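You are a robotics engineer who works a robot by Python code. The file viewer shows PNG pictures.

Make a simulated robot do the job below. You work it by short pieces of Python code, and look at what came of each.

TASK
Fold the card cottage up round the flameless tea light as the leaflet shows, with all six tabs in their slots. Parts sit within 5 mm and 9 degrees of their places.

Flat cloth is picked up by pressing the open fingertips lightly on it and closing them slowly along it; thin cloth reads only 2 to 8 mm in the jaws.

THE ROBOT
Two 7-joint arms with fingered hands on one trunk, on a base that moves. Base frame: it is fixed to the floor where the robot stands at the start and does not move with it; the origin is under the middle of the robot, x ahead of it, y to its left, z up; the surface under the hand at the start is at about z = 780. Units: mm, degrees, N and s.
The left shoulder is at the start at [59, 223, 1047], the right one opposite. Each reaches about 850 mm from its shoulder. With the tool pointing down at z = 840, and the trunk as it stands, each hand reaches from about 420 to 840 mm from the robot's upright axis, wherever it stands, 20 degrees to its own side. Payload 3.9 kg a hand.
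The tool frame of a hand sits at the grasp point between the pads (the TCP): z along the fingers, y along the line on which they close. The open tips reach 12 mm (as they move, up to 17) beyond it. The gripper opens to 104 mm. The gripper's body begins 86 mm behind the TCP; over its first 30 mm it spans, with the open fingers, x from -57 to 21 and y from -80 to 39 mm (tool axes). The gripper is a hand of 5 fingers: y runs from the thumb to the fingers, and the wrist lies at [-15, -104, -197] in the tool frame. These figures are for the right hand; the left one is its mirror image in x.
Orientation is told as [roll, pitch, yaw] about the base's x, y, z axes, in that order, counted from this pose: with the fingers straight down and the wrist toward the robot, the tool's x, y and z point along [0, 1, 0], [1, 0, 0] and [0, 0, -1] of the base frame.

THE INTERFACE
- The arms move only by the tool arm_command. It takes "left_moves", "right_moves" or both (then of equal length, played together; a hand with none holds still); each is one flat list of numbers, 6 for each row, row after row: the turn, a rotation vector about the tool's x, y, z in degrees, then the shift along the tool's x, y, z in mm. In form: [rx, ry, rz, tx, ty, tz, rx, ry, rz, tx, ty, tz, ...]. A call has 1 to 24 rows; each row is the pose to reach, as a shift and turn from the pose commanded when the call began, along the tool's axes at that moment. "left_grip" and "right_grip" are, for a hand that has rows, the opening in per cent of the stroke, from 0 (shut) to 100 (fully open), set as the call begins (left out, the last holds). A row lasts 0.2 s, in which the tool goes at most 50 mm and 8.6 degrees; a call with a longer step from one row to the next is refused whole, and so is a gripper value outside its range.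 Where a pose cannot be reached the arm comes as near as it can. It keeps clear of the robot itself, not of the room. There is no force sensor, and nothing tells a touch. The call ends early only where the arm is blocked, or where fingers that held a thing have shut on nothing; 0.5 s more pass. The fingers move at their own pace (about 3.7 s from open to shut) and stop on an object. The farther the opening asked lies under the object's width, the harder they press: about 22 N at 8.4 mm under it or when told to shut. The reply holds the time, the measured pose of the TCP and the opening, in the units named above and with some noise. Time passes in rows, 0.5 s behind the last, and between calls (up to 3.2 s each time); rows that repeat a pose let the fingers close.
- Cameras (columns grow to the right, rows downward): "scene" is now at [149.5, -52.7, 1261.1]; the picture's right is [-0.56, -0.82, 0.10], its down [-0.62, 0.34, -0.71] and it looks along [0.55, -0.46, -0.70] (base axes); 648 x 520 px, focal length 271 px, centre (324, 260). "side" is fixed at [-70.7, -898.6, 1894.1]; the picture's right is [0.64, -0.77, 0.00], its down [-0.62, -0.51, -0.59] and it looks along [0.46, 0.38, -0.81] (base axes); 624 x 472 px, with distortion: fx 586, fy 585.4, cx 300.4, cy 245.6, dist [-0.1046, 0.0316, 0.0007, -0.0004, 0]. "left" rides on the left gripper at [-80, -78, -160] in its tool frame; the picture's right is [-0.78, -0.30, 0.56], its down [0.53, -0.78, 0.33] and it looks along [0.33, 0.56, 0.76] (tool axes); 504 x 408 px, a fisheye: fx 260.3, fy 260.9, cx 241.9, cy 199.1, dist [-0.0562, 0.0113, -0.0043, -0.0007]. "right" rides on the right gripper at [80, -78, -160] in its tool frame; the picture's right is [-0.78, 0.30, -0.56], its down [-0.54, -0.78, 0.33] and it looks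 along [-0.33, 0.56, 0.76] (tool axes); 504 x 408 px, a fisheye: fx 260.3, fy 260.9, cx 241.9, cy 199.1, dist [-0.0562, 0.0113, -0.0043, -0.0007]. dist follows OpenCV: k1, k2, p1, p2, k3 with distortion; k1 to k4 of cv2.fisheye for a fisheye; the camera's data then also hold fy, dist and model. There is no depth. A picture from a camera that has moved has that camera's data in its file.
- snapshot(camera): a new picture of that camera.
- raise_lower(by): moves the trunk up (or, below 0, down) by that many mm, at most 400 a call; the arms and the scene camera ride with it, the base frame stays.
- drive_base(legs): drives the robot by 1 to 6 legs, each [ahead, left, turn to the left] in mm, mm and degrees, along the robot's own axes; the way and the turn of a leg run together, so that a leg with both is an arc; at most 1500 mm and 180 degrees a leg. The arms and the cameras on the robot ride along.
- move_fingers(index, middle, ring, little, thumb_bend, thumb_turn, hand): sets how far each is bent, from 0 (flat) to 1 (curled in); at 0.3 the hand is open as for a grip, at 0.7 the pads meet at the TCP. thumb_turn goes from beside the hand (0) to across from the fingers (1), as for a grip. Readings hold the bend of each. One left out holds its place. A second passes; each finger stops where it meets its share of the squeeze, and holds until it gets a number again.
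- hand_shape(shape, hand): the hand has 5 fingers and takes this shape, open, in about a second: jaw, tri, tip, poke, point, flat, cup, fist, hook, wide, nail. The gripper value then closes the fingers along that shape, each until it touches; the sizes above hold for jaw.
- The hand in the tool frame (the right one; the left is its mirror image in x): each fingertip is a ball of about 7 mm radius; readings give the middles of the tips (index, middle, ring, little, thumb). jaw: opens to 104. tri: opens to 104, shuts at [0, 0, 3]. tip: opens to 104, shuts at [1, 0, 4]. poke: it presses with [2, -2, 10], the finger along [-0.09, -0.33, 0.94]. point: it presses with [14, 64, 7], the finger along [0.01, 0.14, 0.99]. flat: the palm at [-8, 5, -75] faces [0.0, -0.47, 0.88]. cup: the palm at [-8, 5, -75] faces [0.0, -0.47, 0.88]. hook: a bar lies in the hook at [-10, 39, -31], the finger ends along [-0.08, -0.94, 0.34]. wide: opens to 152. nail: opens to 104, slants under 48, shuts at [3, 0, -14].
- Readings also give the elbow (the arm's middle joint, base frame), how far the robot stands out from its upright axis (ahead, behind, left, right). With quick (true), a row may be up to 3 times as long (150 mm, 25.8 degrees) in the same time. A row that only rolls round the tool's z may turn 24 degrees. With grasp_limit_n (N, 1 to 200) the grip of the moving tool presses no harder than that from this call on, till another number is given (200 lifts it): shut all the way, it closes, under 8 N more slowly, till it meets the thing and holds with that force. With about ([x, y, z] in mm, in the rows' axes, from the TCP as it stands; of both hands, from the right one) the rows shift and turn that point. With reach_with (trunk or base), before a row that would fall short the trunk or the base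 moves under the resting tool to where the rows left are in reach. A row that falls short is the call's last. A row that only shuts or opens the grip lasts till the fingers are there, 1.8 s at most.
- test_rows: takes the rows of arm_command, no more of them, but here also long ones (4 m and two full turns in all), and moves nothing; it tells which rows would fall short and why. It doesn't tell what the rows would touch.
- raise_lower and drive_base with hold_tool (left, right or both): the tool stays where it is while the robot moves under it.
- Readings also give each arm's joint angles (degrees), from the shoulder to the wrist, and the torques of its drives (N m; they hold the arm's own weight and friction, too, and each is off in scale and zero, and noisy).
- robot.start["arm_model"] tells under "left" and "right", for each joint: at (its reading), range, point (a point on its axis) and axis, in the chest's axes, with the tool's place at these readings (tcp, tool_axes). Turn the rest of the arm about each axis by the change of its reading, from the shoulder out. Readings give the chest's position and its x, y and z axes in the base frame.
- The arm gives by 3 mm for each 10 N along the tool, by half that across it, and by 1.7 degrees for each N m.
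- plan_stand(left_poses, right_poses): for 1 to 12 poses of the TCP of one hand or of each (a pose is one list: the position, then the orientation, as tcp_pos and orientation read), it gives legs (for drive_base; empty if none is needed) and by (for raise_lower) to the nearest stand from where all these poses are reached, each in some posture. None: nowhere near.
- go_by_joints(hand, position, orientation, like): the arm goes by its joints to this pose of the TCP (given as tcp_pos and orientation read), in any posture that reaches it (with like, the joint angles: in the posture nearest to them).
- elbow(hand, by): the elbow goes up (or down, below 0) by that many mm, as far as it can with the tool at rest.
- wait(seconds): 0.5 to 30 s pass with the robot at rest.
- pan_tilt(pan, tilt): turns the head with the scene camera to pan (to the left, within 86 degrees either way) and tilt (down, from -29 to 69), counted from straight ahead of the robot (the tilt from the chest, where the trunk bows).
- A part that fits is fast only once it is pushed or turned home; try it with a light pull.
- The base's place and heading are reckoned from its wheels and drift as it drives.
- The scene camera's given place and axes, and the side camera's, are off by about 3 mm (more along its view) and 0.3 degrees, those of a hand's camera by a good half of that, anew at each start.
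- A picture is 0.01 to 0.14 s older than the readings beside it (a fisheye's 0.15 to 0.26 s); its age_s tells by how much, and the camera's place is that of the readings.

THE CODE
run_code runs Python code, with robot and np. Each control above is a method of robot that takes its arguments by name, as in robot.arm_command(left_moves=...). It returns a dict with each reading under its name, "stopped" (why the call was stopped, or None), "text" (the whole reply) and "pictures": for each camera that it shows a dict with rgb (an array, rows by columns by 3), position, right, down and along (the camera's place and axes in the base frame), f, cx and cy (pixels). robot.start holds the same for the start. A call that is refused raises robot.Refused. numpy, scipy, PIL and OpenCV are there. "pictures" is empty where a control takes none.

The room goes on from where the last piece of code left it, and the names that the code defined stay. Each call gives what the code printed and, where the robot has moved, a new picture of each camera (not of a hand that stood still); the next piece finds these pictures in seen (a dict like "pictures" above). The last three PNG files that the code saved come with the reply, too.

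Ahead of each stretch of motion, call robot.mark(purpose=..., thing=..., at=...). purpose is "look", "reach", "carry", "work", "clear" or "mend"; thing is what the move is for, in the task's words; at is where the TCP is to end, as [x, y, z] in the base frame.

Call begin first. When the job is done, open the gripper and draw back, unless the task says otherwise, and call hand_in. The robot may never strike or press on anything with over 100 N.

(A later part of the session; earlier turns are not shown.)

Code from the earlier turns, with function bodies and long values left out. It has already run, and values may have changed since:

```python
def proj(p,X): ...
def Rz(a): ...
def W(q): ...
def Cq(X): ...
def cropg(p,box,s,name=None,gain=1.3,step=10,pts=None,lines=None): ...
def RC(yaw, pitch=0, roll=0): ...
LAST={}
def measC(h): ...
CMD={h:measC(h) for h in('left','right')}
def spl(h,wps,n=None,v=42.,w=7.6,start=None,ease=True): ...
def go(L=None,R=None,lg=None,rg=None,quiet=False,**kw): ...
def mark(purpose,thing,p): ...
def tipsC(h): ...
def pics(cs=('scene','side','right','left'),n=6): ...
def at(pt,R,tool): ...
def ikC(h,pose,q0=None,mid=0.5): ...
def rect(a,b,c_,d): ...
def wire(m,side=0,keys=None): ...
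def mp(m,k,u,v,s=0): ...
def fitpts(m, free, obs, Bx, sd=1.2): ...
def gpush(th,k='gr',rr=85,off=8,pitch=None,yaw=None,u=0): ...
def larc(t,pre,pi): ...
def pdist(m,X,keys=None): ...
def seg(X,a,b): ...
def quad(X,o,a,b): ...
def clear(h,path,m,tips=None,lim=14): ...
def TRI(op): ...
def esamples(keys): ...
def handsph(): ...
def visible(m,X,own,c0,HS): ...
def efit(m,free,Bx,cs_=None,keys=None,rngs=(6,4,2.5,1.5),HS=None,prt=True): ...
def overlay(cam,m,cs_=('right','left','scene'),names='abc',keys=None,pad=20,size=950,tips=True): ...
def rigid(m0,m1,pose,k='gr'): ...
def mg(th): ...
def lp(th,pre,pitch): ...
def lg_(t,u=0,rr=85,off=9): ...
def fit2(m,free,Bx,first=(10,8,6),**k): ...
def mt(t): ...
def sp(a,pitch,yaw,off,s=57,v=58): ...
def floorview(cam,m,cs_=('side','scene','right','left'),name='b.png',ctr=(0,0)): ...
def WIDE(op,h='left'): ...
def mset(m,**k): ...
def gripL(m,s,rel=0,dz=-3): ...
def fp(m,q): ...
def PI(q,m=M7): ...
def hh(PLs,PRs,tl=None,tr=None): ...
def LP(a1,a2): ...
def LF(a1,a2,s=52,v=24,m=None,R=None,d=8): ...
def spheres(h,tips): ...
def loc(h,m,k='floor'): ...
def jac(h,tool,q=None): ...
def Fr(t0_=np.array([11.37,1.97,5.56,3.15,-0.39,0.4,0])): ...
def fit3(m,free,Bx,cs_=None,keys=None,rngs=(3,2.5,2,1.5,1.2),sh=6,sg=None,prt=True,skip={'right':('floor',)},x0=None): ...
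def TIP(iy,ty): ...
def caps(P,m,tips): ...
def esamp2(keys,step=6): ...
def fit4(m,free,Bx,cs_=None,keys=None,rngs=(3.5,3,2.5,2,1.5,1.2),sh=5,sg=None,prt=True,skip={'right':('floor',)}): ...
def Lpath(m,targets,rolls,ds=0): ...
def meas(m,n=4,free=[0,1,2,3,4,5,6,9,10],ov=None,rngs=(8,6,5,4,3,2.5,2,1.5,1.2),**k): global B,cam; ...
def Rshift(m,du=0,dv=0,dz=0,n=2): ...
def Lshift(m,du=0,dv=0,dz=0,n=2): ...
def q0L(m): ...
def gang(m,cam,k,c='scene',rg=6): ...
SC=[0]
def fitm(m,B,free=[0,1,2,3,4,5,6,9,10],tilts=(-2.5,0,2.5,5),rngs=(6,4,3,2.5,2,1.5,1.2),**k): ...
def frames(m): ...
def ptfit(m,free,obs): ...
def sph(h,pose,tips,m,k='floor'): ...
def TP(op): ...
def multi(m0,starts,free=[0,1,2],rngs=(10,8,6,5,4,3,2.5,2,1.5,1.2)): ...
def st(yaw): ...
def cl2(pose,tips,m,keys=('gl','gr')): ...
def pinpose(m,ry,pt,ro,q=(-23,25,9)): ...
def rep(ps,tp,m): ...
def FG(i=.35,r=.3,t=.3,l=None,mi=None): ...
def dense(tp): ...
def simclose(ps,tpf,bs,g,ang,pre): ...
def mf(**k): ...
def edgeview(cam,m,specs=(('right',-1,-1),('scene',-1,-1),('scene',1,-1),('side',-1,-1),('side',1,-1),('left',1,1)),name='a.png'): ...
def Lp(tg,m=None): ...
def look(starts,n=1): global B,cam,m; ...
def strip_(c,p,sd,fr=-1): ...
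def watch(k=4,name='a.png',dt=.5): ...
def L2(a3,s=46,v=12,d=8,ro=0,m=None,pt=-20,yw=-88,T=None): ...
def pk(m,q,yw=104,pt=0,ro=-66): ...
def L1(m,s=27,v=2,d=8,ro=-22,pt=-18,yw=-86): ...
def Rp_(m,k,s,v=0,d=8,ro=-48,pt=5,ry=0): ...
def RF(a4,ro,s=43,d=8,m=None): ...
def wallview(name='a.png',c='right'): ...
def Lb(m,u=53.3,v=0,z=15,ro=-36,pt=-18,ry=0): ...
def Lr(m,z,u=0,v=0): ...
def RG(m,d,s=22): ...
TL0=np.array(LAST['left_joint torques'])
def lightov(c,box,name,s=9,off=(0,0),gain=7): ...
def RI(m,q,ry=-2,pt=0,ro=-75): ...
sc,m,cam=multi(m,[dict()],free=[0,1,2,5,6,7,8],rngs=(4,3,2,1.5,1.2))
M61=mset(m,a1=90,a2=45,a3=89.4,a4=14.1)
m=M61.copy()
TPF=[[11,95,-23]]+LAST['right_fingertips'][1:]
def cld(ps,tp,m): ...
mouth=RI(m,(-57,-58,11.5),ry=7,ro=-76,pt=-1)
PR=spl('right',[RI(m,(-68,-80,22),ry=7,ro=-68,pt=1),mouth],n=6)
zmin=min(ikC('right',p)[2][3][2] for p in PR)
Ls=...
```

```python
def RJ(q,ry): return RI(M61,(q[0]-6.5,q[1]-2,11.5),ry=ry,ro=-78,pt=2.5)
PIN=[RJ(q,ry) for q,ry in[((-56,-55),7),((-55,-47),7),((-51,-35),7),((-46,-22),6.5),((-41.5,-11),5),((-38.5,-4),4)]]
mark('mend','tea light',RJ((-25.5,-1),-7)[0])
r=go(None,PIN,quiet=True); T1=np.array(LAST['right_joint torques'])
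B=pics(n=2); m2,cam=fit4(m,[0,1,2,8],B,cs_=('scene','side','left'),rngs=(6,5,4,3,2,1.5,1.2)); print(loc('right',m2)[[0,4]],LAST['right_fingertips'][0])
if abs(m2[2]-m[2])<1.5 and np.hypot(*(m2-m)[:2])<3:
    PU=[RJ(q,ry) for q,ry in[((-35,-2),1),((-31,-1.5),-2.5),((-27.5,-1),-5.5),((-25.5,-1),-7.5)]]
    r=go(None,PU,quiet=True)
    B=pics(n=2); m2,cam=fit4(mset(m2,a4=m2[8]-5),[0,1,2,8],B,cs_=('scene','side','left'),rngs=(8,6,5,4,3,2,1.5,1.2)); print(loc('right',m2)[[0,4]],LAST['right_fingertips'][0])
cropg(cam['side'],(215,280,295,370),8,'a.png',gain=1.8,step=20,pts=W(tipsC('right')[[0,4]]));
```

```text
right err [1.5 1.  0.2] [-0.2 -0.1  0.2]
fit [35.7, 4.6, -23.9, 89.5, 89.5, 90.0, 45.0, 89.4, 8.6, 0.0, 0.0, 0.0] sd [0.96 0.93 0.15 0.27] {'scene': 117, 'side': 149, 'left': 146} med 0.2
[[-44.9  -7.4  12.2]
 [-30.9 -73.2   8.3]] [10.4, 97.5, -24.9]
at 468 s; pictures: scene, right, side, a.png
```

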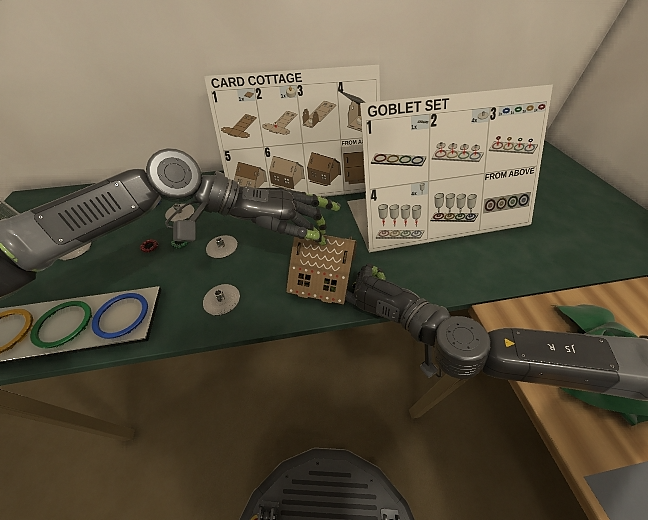

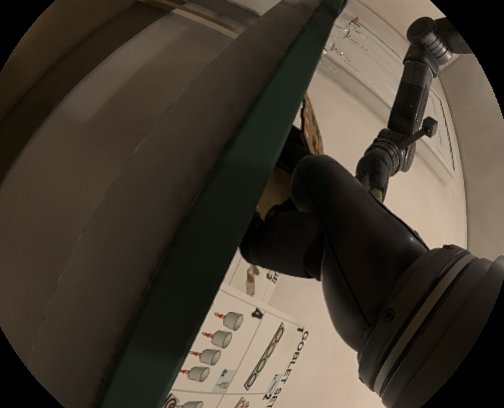

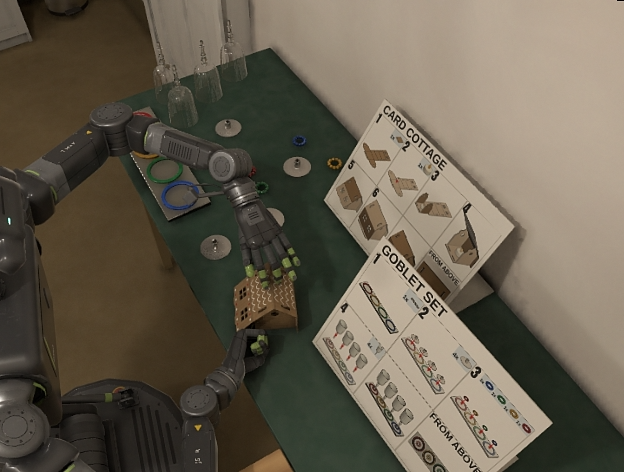

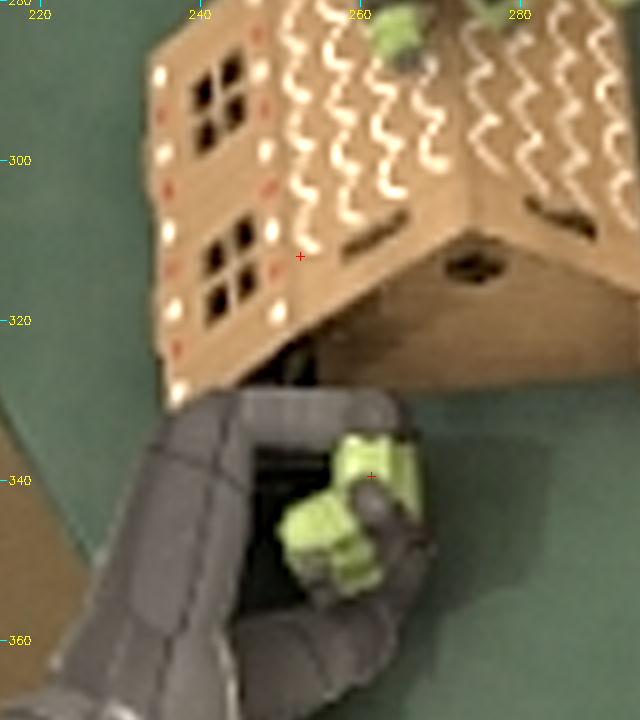

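```python
m=m2.copy(); M62=m.copy(); E_=fp(m,(-43,-45,0))*[1,1,0]; p0,R0_=CMD['right']; ax=R0_@np.array([0,.88,.47]); ax[2]=0; ax/=np.linalg.norm(ax)
def sw(a,ins): return (E_+Rz(a)@(p0+ins*ax-E_)+[0,0,-.8],Rz(a)@R0_)
PU=[sw(a,i) for a,i in[(-3,1.5),(-8,3),(-14,4),(-19,4.5),(-22,4.5)]]
mark('mend','tea light',PU[-1][0])
r=go(Lshift(m,0,0,-2,2),PU,quiet=True)
B=pics(n=2); best=None
for s_ in(dict(a4=1),dict(a4=4,yaw=m[2]-5),dict(a4=2,yaw=m[2]+4)):
    mm,cc=fit4(mset(m,**s_),[0,1,2,7,8],B,cs_=('scene','side','left'),rngs=(8,6,5,4,3,2,1.5,1.2))
    if best is None or SC[0]>best[0]: best=(SC[0],mm,cc)
_,m2,cam=best; print(loc('right',m2)[[0,4]],LAST['right_fingertips'][0])
cropg(cam['side'],(205,280,295,370),7,'a.png',gain=1.8,step=20,pts=W(tipsC('right')[[0,4]])); cropg(cam['scene'],(285,245,375,335),8,'b.png',gain=2.5,step=20,pts=W(tipsC('right')[[0,4]]));
```

```text
left err [ 2.4 -0.1  1.7] [-0.7 -0.2 -0. ]
right err [ 1.3  0.7 -0.2] [-0.1 -0.1  0.2]
fit [37.2, 5.2, -31.7, 89.5, 89.5, 90.0, 45.0, 88.9, 5.9, 0.0, 0.0, 0.0] sd [0.97 0.94 0.15 0.32 0.58] {'scene': 118, 'side': 131, 'left': 135} med 0.19
fit [37.3, 5.2, -31.7, 89.5, 89.5, 90.0, 45.0, 88.9, 5.9, 0.0, 0.0, 0.0] sd [0.97 0.94 0.15 0.32 0.58] {'scene': 118, 'side': 131, 'left': 135} med 0.19
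fit [33.1, 7.4, -20.3, 89.5, 89.5, 90.0, 45.0, 92.0, 3.7, 0.0, 0.0, 0.0] sd [1.06 0.99 0.2  0.38 0.83] {'scene': 59, 'side': 64, 'left': 60} med 0.35
[[-26.2 -13.7  12.5]
 [-31.  -78.    7.2]] [8.9, 94.6, -22.9]
at 471 s; pictures: scene, right, side, a.png, b.png
```

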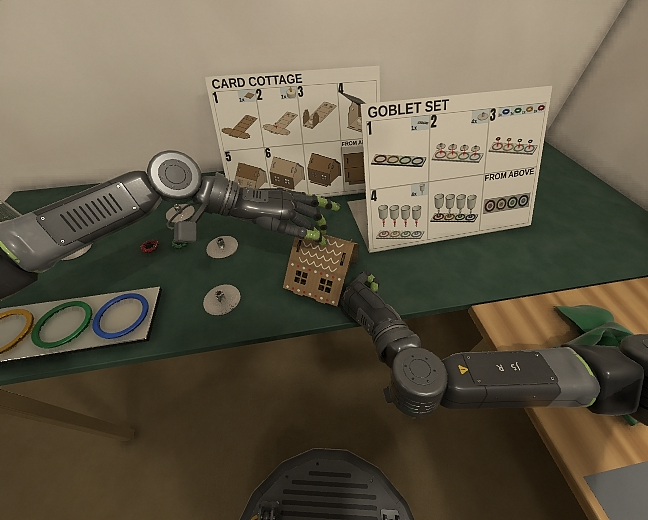

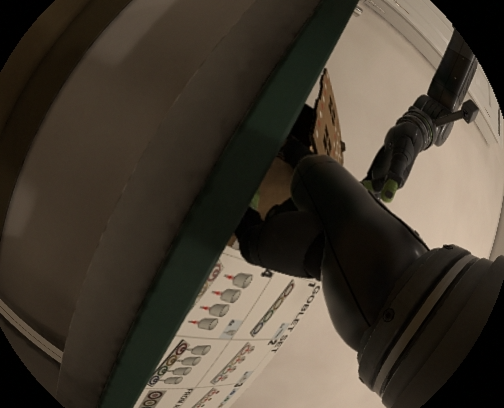

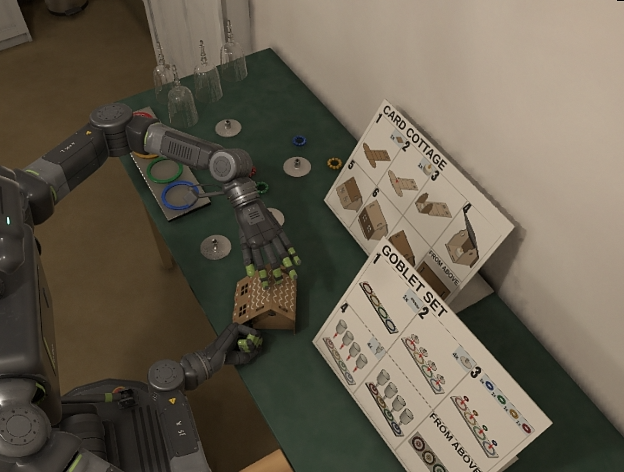

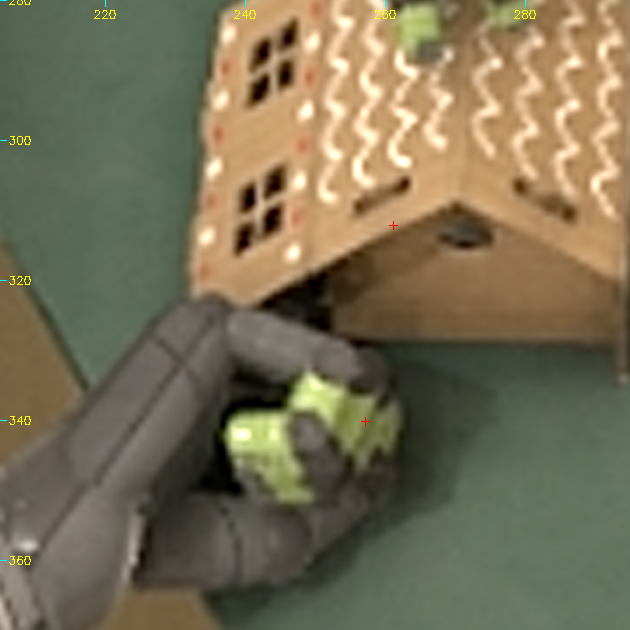

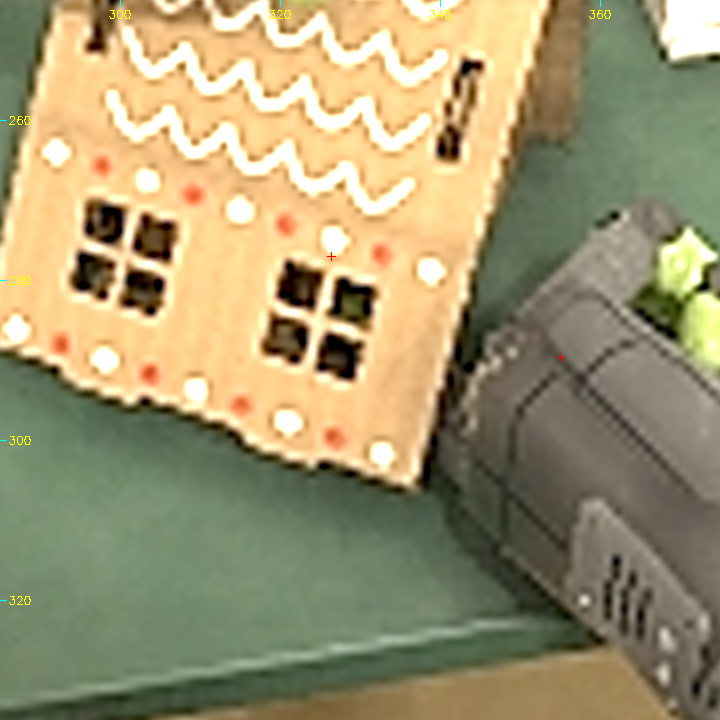

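```python
import inspect
B=pics(n=10)
from PIL import Image
for k in B:
    print(k, B[k]['rgb'].shape, np.round(Cq(np.array(B[k]['position'])),1))
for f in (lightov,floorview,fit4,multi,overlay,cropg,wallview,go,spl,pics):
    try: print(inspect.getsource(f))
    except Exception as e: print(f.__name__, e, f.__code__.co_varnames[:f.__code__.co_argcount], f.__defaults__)
for k in ('scene','left','right'):
    im=Image.fromarray(np.clip(B[k]['rgb'],0,255).astype(np.uint8)); im=im.resize((im.width*2,im.height*2),Image.LANCZOS); im.save(f'/tmp/{k}.png')
```

```text
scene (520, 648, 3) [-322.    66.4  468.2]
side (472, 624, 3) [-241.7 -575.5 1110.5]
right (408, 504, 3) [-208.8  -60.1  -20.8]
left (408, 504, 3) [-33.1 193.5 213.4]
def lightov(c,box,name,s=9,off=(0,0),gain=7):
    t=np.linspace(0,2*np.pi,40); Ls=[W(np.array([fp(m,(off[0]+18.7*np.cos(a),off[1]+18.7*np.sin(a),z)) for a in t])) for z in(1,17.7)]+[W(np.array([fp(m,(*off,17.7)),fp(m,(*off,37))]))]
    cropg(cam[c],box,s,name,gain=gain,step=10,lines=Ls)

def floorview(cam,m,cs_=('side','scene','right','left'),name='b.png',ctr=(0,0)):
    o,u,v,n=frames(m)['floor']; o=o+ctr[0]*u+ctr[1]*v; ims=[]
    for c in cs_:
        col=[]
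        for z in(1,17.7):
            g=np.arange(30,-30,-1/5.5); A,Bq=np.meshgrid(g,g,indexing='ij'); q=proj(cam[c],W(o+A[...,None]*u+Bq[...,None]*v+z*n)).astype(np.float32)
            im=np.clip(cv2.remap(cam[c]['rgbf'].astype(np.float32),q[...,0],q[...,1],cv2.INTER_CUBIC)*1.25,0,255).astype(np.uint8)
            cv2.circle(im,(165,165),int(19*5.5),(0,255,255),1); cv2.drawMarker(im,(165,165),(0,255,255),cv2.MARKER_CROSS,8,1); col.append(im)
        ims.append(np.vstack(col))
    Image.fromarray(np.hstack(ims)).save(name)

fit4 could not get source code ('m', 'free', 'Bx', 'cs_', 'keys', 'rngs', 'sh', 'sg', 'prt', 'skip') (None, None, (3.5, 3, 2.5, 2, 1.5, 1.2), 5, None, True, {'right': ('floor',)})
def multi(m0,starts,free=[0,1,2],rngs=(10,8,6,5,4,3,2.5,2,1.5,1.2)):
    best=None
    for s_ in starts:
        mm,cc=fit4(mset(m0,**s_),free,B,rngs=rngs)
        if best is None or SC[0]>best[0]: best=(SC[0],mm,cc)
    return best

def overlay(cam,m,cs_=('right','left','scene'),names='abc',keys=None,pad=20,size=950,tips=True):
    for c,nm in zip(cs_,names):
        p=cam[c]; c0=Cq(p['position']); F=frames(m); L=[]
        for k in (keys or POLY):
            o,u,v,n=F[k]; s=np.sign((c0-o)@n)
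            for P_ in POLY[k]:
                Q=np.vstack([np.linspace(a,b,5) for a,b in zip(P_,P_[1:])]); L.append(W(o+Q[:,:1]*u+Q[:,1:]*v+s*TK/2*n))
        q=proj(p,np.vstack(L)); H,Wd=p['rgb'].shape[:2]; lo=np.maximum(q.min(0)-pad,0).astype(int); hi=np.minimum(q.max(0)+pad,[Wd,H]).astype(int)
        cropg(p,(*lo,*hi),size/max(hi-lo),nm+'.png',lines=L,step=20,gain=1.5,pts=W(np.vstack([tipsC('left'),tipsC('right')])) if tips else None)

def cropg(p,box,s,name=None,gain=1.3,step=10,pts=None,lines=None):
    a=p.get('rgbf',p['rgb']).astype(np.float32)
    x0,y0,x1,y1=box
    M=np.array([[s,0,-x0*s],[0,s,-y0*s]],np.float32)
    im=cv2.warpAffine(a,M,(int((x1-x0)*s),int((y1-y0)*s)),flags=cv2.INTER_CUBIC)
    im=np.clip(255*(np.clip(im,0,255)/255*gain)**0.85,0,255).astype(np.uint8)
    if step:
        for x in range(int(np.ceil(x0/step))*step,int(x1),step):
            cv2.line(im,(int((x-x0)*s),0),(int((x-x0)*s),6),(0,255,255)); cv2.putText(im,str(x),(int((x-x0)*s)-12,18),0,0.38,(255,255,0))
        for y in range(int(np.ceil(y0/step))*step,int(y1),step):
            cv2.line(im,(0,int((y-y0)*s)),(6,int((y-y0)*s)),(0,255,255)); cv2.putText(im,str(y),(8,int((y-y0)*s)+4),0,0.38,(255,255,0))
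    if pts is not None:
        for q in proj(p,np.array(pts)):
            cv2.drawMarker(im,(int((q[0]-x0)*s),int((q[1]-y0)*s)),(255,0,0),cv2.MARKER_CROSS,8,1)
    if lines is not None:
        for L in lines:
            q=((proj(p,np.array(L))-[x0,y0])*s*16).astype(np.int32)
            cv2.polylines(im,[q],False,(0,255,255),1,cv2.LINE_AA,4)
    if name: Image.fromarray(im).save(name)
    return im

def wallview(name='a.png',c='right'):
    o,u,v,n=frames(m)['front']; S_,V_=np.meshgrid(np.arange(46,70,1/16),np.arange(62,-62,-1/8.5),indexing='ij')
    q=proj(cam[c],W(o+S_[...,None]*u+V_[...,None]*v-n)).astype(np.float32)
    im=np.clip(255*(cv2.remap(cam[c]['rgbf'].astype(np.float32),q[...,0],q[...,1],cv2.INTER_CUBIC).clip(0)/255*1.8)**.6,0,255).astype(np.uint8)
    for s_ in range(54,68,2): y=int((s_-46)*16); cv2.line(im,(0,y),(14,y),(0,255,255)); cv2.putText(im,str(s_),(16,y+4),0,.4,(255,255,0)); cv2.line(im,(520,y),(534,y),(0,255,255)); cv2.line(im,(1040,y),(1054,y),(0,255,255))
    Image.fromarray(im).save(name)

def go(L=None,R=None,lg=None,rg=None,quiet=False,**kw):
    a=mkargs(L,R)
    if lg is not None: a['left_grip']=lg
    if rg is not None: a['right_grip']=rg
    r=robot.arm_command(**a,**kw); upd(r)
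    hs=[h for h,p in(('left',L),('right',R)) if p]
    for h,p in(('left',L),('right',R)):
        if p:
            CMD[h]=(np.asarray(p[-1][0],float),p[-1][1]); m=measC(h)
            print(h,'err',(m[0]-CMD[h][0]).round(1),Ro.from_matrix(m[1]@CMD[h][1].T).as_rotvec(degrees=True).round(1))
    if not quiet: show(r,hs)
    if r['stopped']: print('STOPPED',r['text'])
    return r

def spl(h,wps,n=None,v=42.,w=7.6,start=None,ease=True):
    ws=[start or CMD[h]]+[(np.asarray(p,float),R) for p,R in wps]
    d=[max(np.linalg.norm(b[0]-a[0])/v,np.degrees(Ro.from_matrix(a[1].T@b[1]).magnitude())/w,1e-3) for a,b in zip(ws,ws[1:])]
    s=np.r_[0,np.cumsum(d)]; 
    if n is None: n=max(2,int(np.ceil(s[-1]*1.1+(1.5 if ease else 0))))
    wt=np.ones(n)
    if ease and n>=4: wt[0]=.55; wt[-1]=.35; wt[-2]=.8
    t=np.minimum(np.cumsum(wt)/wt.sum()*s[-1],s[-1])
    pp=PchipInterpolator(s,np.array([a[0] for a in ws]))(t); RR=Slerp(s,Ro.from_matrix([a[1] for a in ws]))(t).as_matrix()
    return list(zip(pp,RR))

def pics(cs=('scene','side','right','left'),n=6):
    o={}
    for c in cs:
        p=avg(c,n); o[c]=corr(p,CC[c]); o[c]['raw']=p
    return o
at 471 s; pictures: scene.png, left.png, right.png
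```

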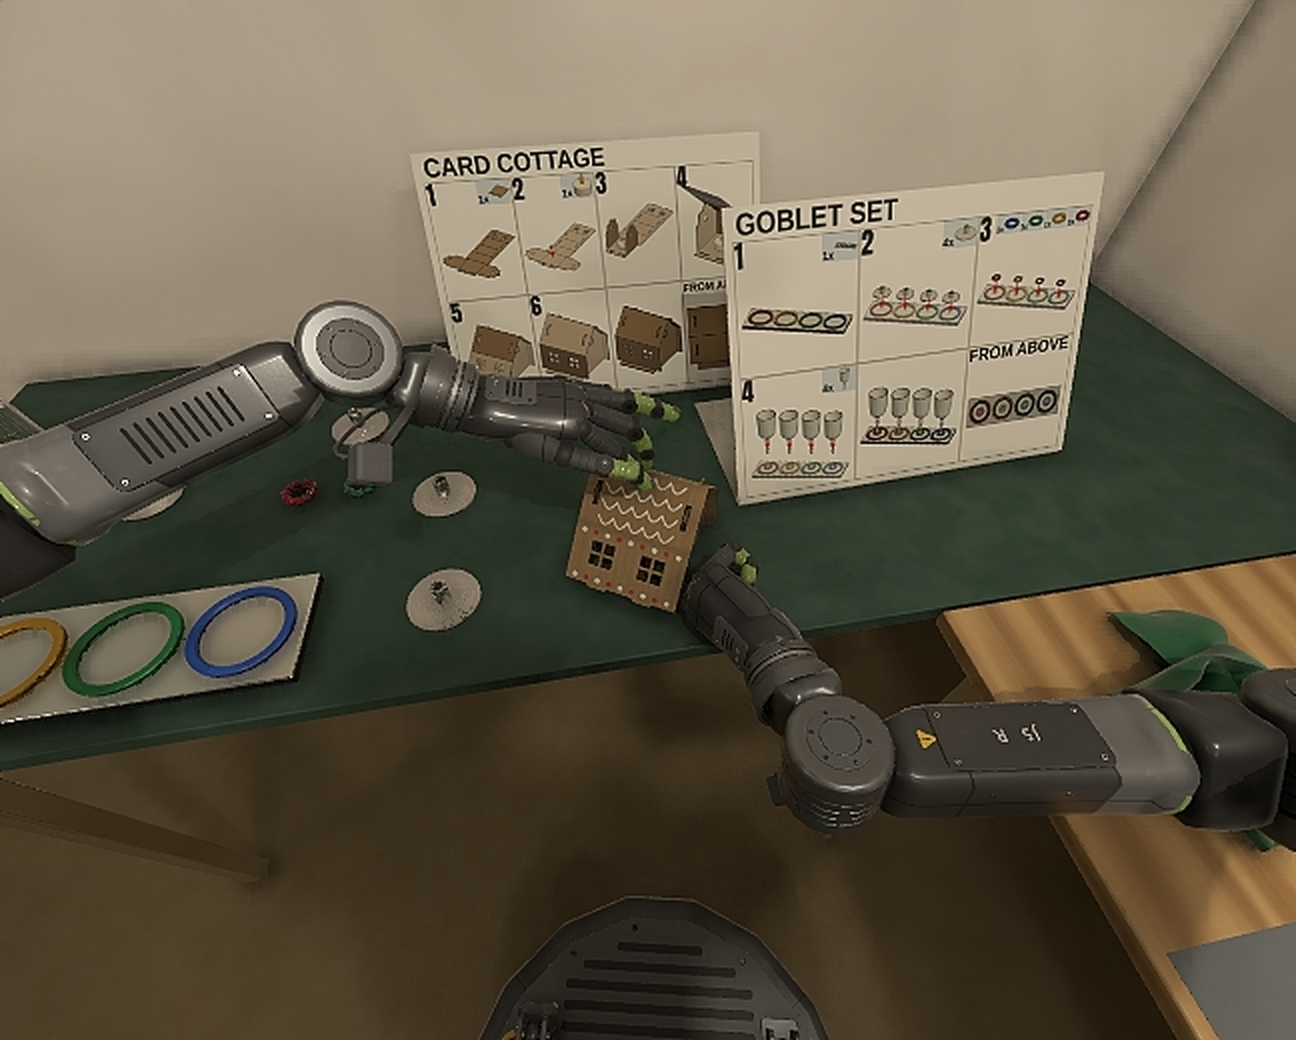

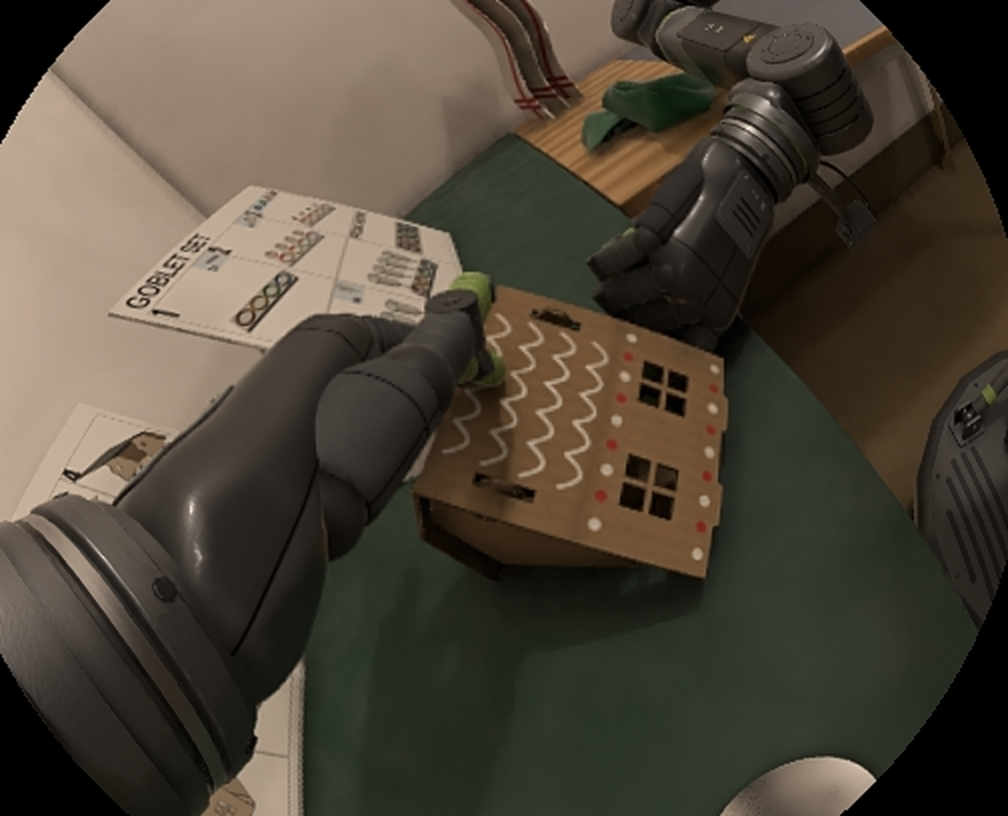

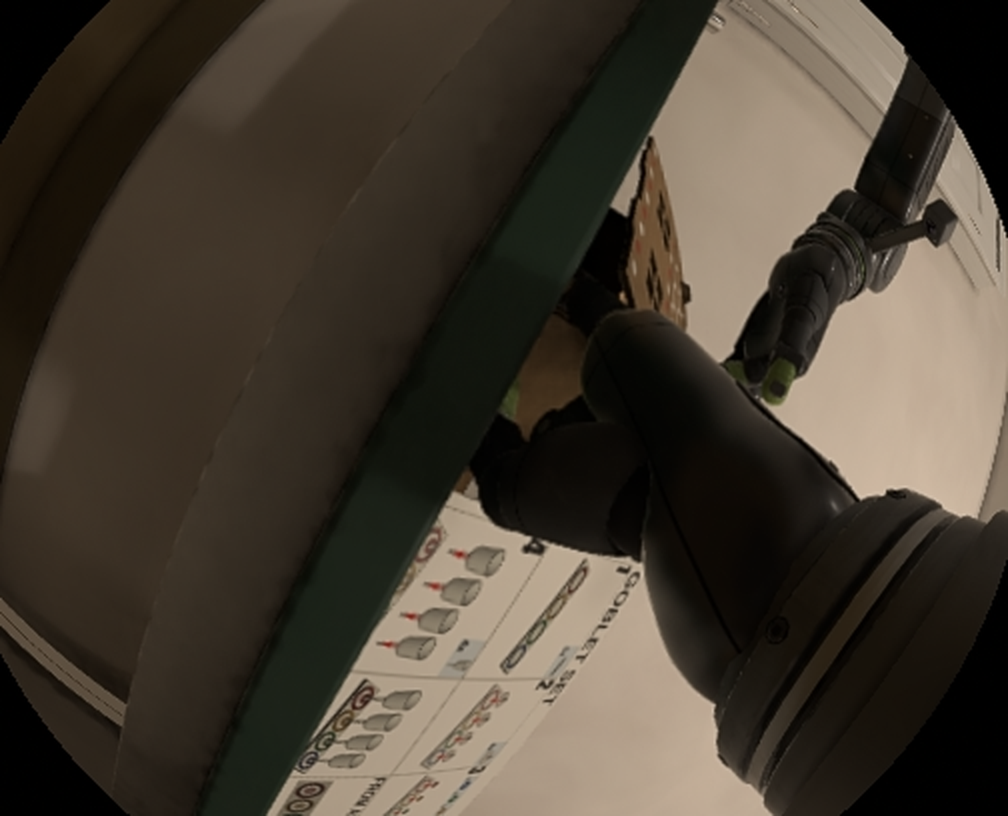

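```python
print(np.round(m2,1))
m,cam=fit4(m2,[0,1,2,7,8],B)
print(np.round(m,1))
def bx(c,pts,pad=10):
    q=proj(cam[c],W(np.array(pts))); return (*(q.min(0)-pad).astype(int),*(q.max(0)+pad).astype(int))
P=[fp(m,(u,v,z)) for u in(-60,20) for v in(-40,40) for z in(0,20)]
lightov(c='scene',box=bx('scene',P),name='a.png',s=12,gain=4)
lightov(c='left',box=bx('left',P),name='b.png',s=8,gain=4)
lightov(c='side',box=bx('side',P,25),name='c.png',s=10,gain=2)
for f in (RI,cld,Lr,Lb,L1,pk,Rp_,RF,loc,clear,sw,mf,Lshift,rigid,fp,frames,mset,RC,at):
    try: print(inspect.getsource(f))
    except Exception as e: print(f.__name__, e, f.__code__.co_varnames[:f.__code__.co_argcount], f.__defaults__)
```

```text
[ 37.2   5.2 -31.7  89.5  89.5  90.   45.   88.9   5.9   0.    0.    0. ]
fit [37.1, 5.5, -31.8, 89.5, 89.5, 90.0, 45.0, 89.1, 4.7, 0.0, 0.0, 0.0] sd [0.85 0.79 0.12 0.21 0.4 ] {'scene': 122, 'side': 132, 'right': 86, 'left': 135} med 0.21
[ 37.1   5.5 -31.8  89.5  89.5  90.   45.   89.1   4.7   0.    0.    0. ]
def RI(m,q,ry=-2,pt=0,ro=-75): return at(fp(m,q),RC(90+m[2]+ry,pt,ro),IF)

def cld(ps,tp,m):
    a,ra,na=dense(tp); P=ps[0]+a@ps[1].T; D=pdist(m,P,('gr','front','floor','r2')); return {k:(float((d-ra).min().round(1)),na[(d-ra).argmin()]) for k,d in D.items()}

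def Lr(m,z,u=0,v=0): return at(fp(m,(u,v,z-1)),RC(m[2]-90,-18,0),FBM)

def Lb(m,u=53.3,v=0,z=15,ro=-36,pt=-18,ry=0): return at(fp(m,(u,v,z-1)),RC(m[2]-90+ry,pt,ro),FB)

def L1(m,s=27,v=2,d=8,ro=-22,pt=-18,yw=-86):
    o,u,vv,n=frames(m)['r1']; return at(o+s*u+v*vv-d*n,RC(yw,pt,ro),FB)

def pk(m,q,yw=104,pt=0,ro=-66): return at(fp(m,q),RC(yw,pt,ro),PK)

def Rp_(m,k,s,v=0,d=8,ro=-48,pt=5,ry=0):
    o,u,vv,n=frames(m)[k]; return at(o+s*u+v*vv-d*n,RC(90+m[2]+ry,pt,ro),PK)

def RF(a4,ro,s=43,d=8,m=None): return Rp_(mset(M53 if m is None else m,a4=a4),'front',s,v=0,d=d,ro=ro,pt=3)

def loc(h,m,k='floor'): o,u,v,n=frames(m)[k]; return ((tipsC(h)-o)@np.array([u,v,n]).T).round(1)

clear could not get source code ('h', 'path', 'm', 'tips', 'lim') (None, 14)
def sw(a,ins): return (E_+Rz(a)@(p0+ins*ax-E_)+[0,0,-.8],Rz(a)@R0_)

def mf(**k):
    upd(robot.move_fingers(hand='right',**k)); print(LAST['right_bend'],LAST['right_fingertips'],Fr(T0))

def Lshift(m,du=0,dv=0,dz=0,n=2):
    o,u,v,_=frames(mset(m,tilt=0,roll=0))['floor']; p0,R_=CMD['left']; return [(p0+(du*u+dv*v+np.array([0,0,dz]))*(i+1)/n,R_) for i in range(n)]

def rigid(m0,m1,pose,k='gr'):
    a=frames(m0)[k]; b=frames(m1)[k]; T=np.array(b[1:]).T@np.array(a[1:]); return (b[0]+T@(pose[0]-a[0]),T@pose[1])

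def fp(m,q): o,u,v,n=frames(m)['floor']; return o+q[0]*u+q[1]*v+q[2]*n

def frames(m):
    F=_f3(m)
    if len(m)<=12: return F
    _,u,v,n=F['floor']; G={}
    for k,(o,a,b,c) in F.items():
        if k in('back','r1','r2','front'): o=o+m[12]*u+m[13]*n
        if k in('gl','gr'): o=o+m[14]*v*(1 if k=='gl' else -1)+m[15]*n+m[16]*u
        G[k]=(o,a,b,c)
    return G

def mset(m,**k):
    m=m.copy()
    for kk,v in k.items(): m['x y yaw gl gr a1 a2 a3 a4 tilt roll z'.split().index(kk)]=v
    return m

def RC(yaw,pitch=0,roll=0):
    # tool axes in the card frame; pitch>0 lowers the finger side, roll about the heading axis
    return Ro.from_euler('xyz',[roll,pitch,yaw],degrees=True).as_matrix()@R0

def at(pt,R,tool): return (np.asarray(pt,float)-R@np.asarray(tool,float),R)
at 471 s; pictures: a.png, b.png, c.png
```

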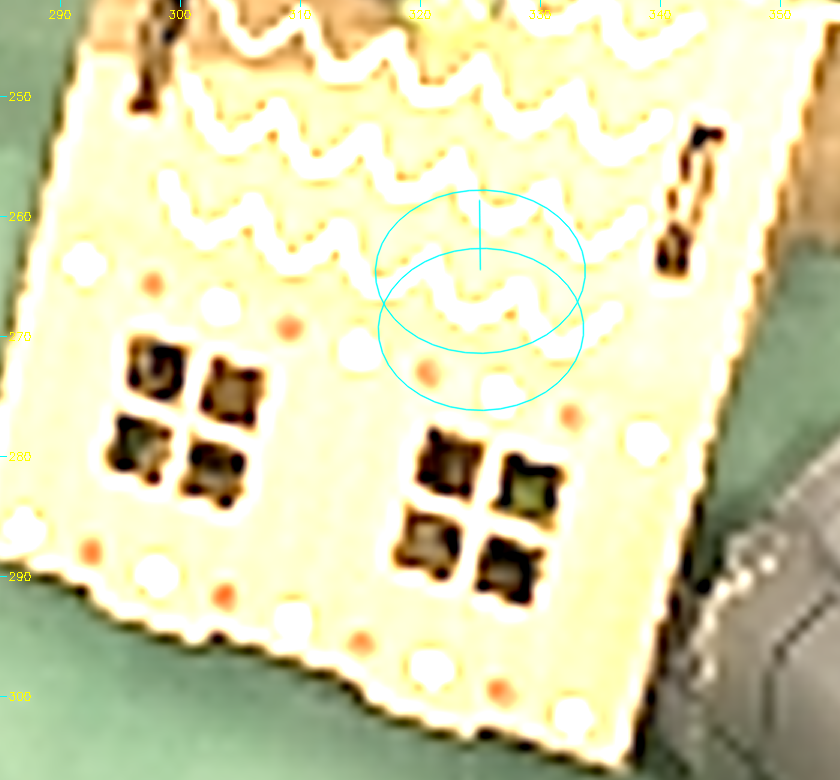

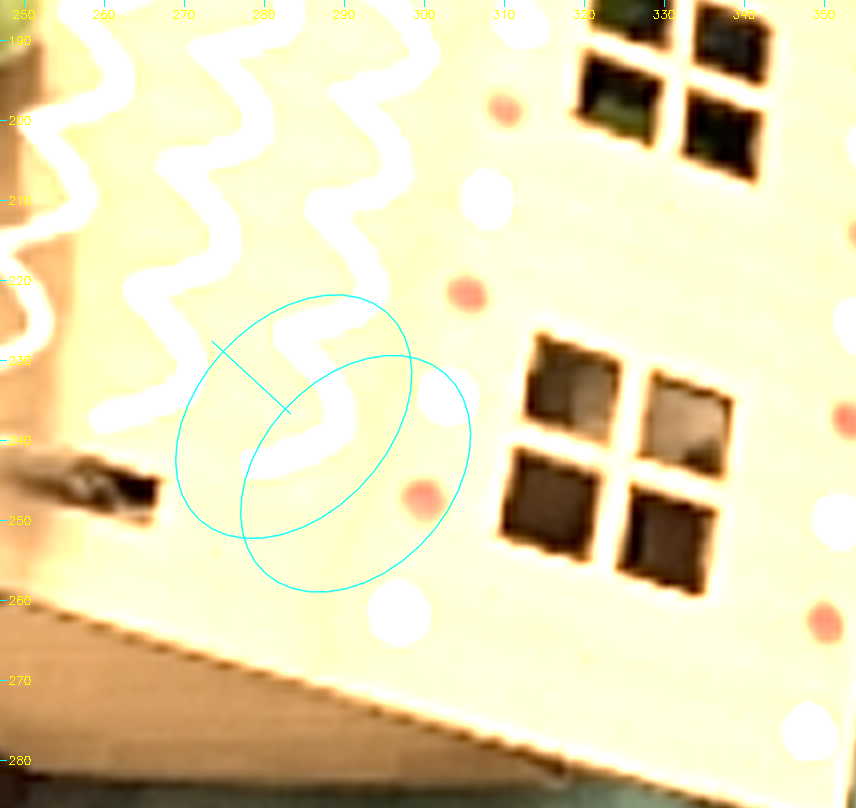

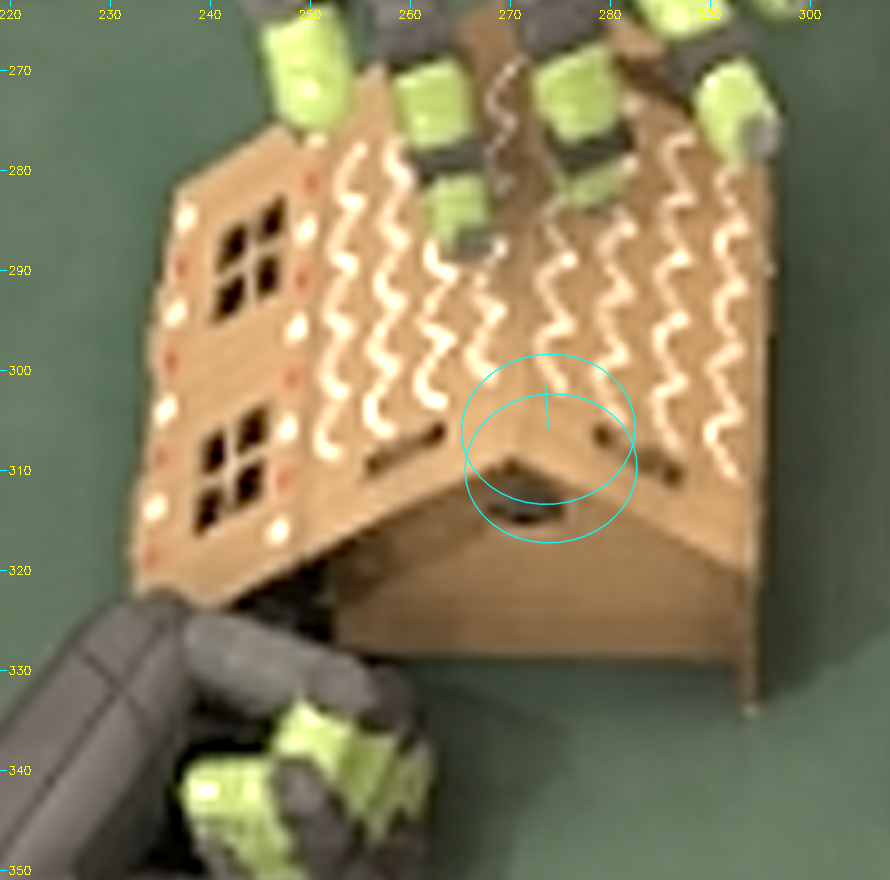

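```python
B=pics(n=30)
m,cam=fit4(m,[0,1,2,7,8],B)
t=np.linspace(0,2*np.pi,80)
def ring(off,z,r=18.7): return W(np.array([fp(m,(off[0]+r*np.cos(a),off[1]+r*np.sin(a),z)) for a in t]))
a=cropg(cam['side'],(260,304,284,322),24,gain=3,step=5)
b=cropg(cam['side'],(260,304,284,322),24,gain=3,step=5,lines=[ring((0,0),17.7),ring((0,0),1)])
Image.fromarray(np.hstack([a,b])).save('a.png')
print(cam['side']['rgbf'][308:318,264:280].mean(2).round(0).astype(int))
print(loc('right',m))
tp=tipsC('right')[0]
def ball(c,P,r=7):
    d=W(P)-cam[c]['position']; d/=np.linalg.norm(d); e=np.cross(d,[0,0,1]); e/=np.linalg.norm(e); f=np.cross(d,e)
    return W(P)+r*(np.cos(t)[:,None]*e+np.sin(t)[:,None]*f)
a=cropg(cam['scene'],(314,272,338,296),24,gain=5,step=5,lines=[ball('scene',tp)])
b=cropg(cam['left'],(308,176,348,216),14.4,gain=7,step=5,lines=[ball('left',tp)])
Image.fromarray(np.hstack([a,b])).save('b.png')
overlay(cam,m,cs_=('left',),names='c',pad=70)
print(LAST['right_fingertips'],LAST['right_bend'])
print(cld(measC('right'),np.array(LAST['right_fingertips']).reshape(5,3),m))
```

```text
fit [37.1, 5.5, -31.8, 89.5, 89.5, 90.0, 45.0, 89.1, 4.6, 0.0, 0.0, 0.0] sd [0.85 0.79 0.12 0.21 0.4 ] {'scene': 122, 'side': 132, 'right': 86, 'left': 135} med 0.21
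[[88 86 87 89 90 87 85 78 80 82 82 80 77 76 77 60]
 [87 89 89 93 88 70 41 57 75 86 86 84 81 77 75 71]
 [89 91 86 70 38 38 17 26 41 60 81 87 86 82 77 75]
 [81 65 42 36 32 29 31 30 25 30 42 59 80 80 78 77]
 [40 37 38 37 37 33 31 27 25 27 31 40 49 57 69 75]
 [41 40 39 41 38 39 35 27 23 23 20 31 57 50 52 60]
 [41 42 46 43 23 17 30 28 29 29 19 23 58 54 56 55]
 [40 40 40 39 42 38 25  7 10 23 34 38 56 55 56 55]
 [39 39 39 38 52 58 62 63 60 66 62 56 54 55 58 58]
 [40 40 43 48 52 54 58 59 59 59 58 55 55 55 55 53]]
[[ -25.9  -14.    12.5]
 [ -54.9 -114.3   42.4]
 [ -59.5 -117.2   58.2]
 [ -59.3 -115.7   71. ]
 [ -30.6  -78.3    7.2]]
[[8.9, 94.6, -22.9], [-10.1, -6.9, -56.5], [-24.5, -10.5, -64.2], [-37.1, -9.6, -66.6], [17.8, 30.6, -25.8]] [0.0, 1.0, 1.0, 1.0, 1.0, 0.87]
{'floor': (4.3, 'iD'), 'gr': (-7.1, 'iD0.25'), 'r2': (27.0, 'rP0.25'), 'front': (11.7, 'iP0.50')}
at 471 s; pictures: a.png, b.png, c.png
```

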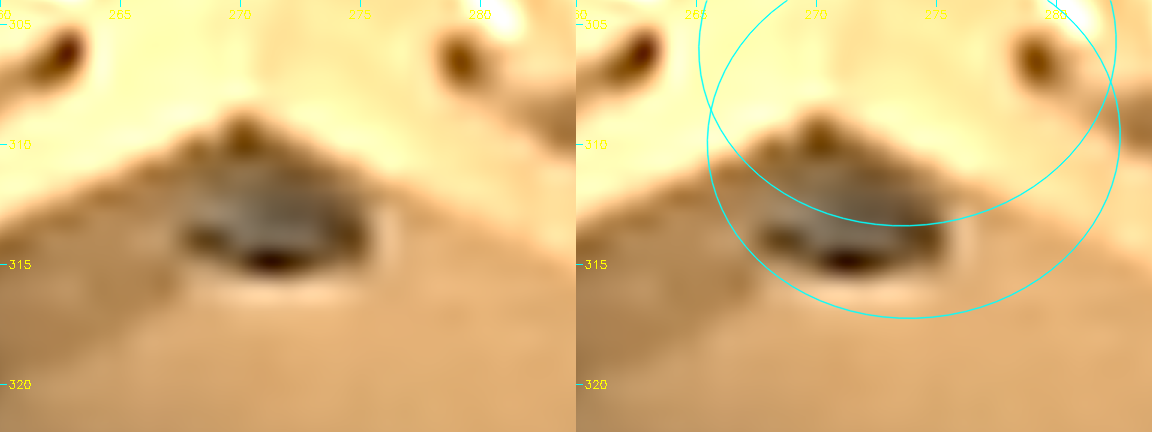

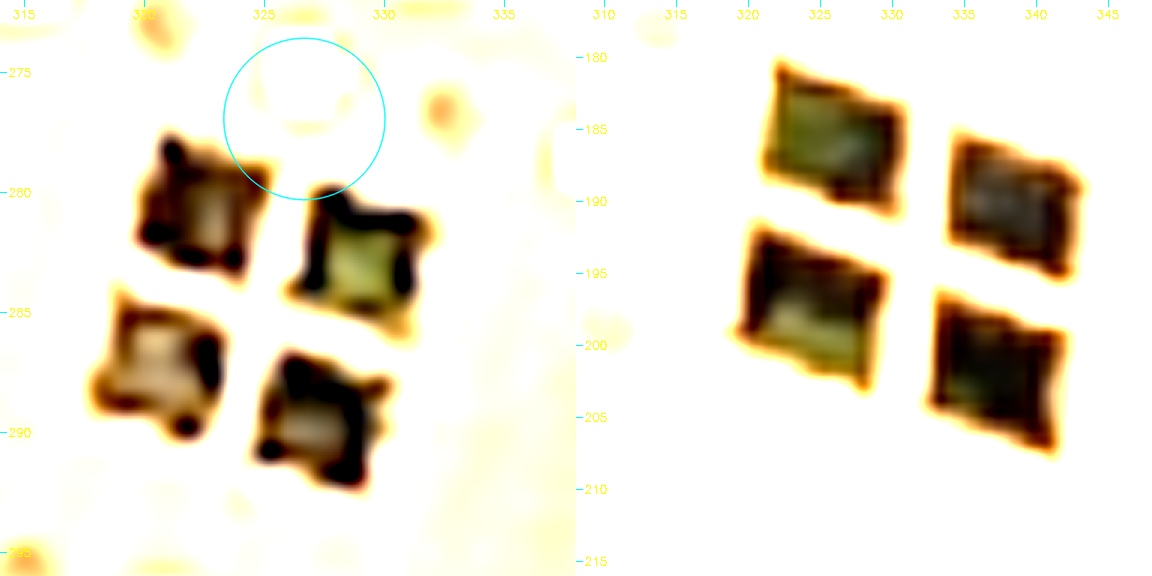

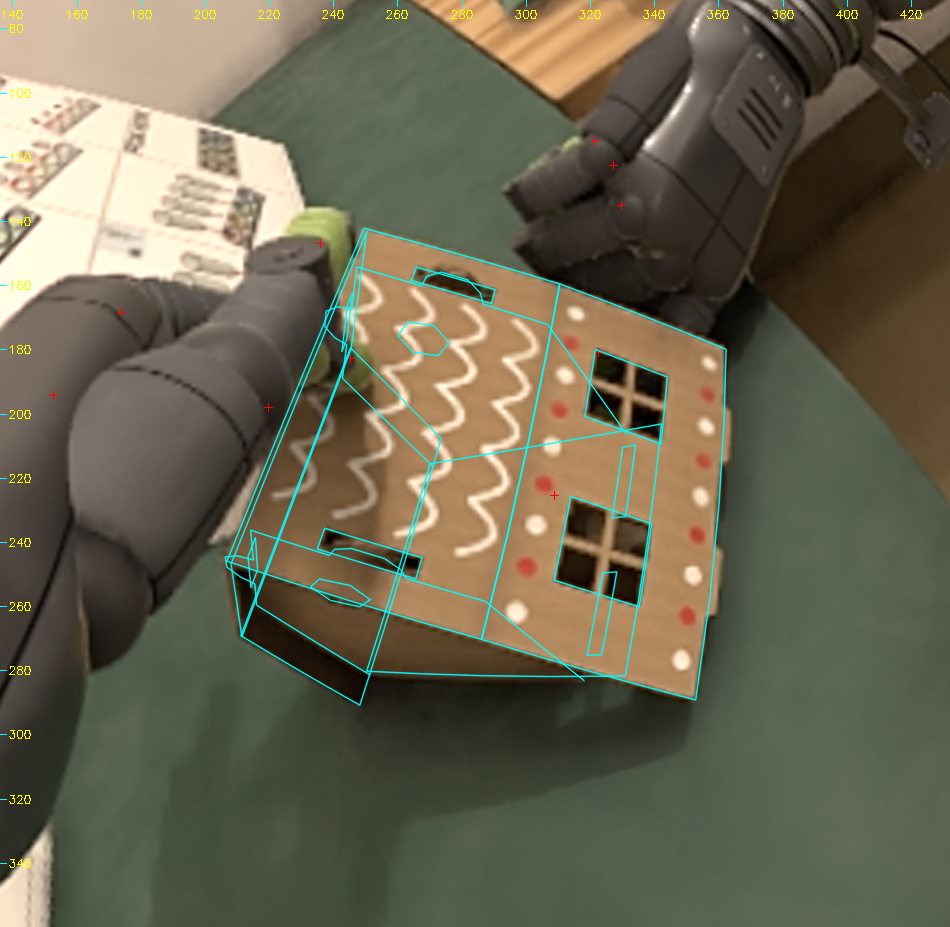

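```python
tp_=np.array(LAST['right_fingertips']).reshape(5,3)
a,ra,na=dense(tp_)
ps=measC('right'); o,u,v,n=frames(m)['floor']; Fm=np.array([u,v,n])
P=(ps[0]+a@ps[1].T-o)@Fm.T
for nm,p,r,aa in zip(na,P,ra,a):
    if len(nm)<=3: print(nm,p.round(0),r,aa.round(0))
def hov(c,box,s,name):
    Pw=ps[0]+a@ps[1].T
    L=[ball(c,p,r) for p,r,nm in zip(Pw,ra,na) if len(nm)<=3]
    cropg(cam[c],box,s,name,gain=2.2,step=20,lines=L)
hov('left',(270,70,400,240),6,'a.png'); hov('side',(205,295,285,385),11,'b.png'); hov('scene',(310,255,410,350),10,'c.png')
print(CMD['right'][0],ps[0], (CMD['right'][0]-ps[0])@Fm.T)
print(loc('left',m))
```

```text
iP [-50. -54.  16.] 10.0 [ 12.  55. -46.]
iD [-35. -29.  14.] 8.5 [ 10.  80. -32.]
iT [-26. -14.  12.] 7.0 [  9.  95. -23.]
mP [-21. -93.  33.] 10.0 [ -9.  15. -21.]
mD [ -35. -118.   38.] 8.5 [-10. -10. -36.]
mT [ -55. -114.   42.] 7.0 [-10.  -7. -56.]
rP [ -22. -105.   50.] 10.0 [-25.   2. -25.]
rD [ -42. -125.   55.] 8.5 [-25. -19. -46.]
rT [ -60. -117.   58.] 7.0 [-24. -10. -64.]
lP [ -27. -105.   65.] 10.0 [-39.   1. -34.]
lD [ -44. -122.   69.] 8.5 [-38. -16. -51.]
lT [ -59. -116.   71.] 7.0 [-37. -10. -67.]
[-22.78206826 -86.2889755   21.81580712] [-21.46827798 -85.63278018  21.6       ] [-0.7704454  -1.25022042  0.21580712]
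[[-14.6  -3.6 102.6]
 [ 11.7   7.6 103.3]
 [ 43.9  -5.1 144. ]
 [ 51.9  26.2 146.9]
 [-40.4   1.2 141.6]]
at 471 s; pictures: a.png, b.png, c.png
```

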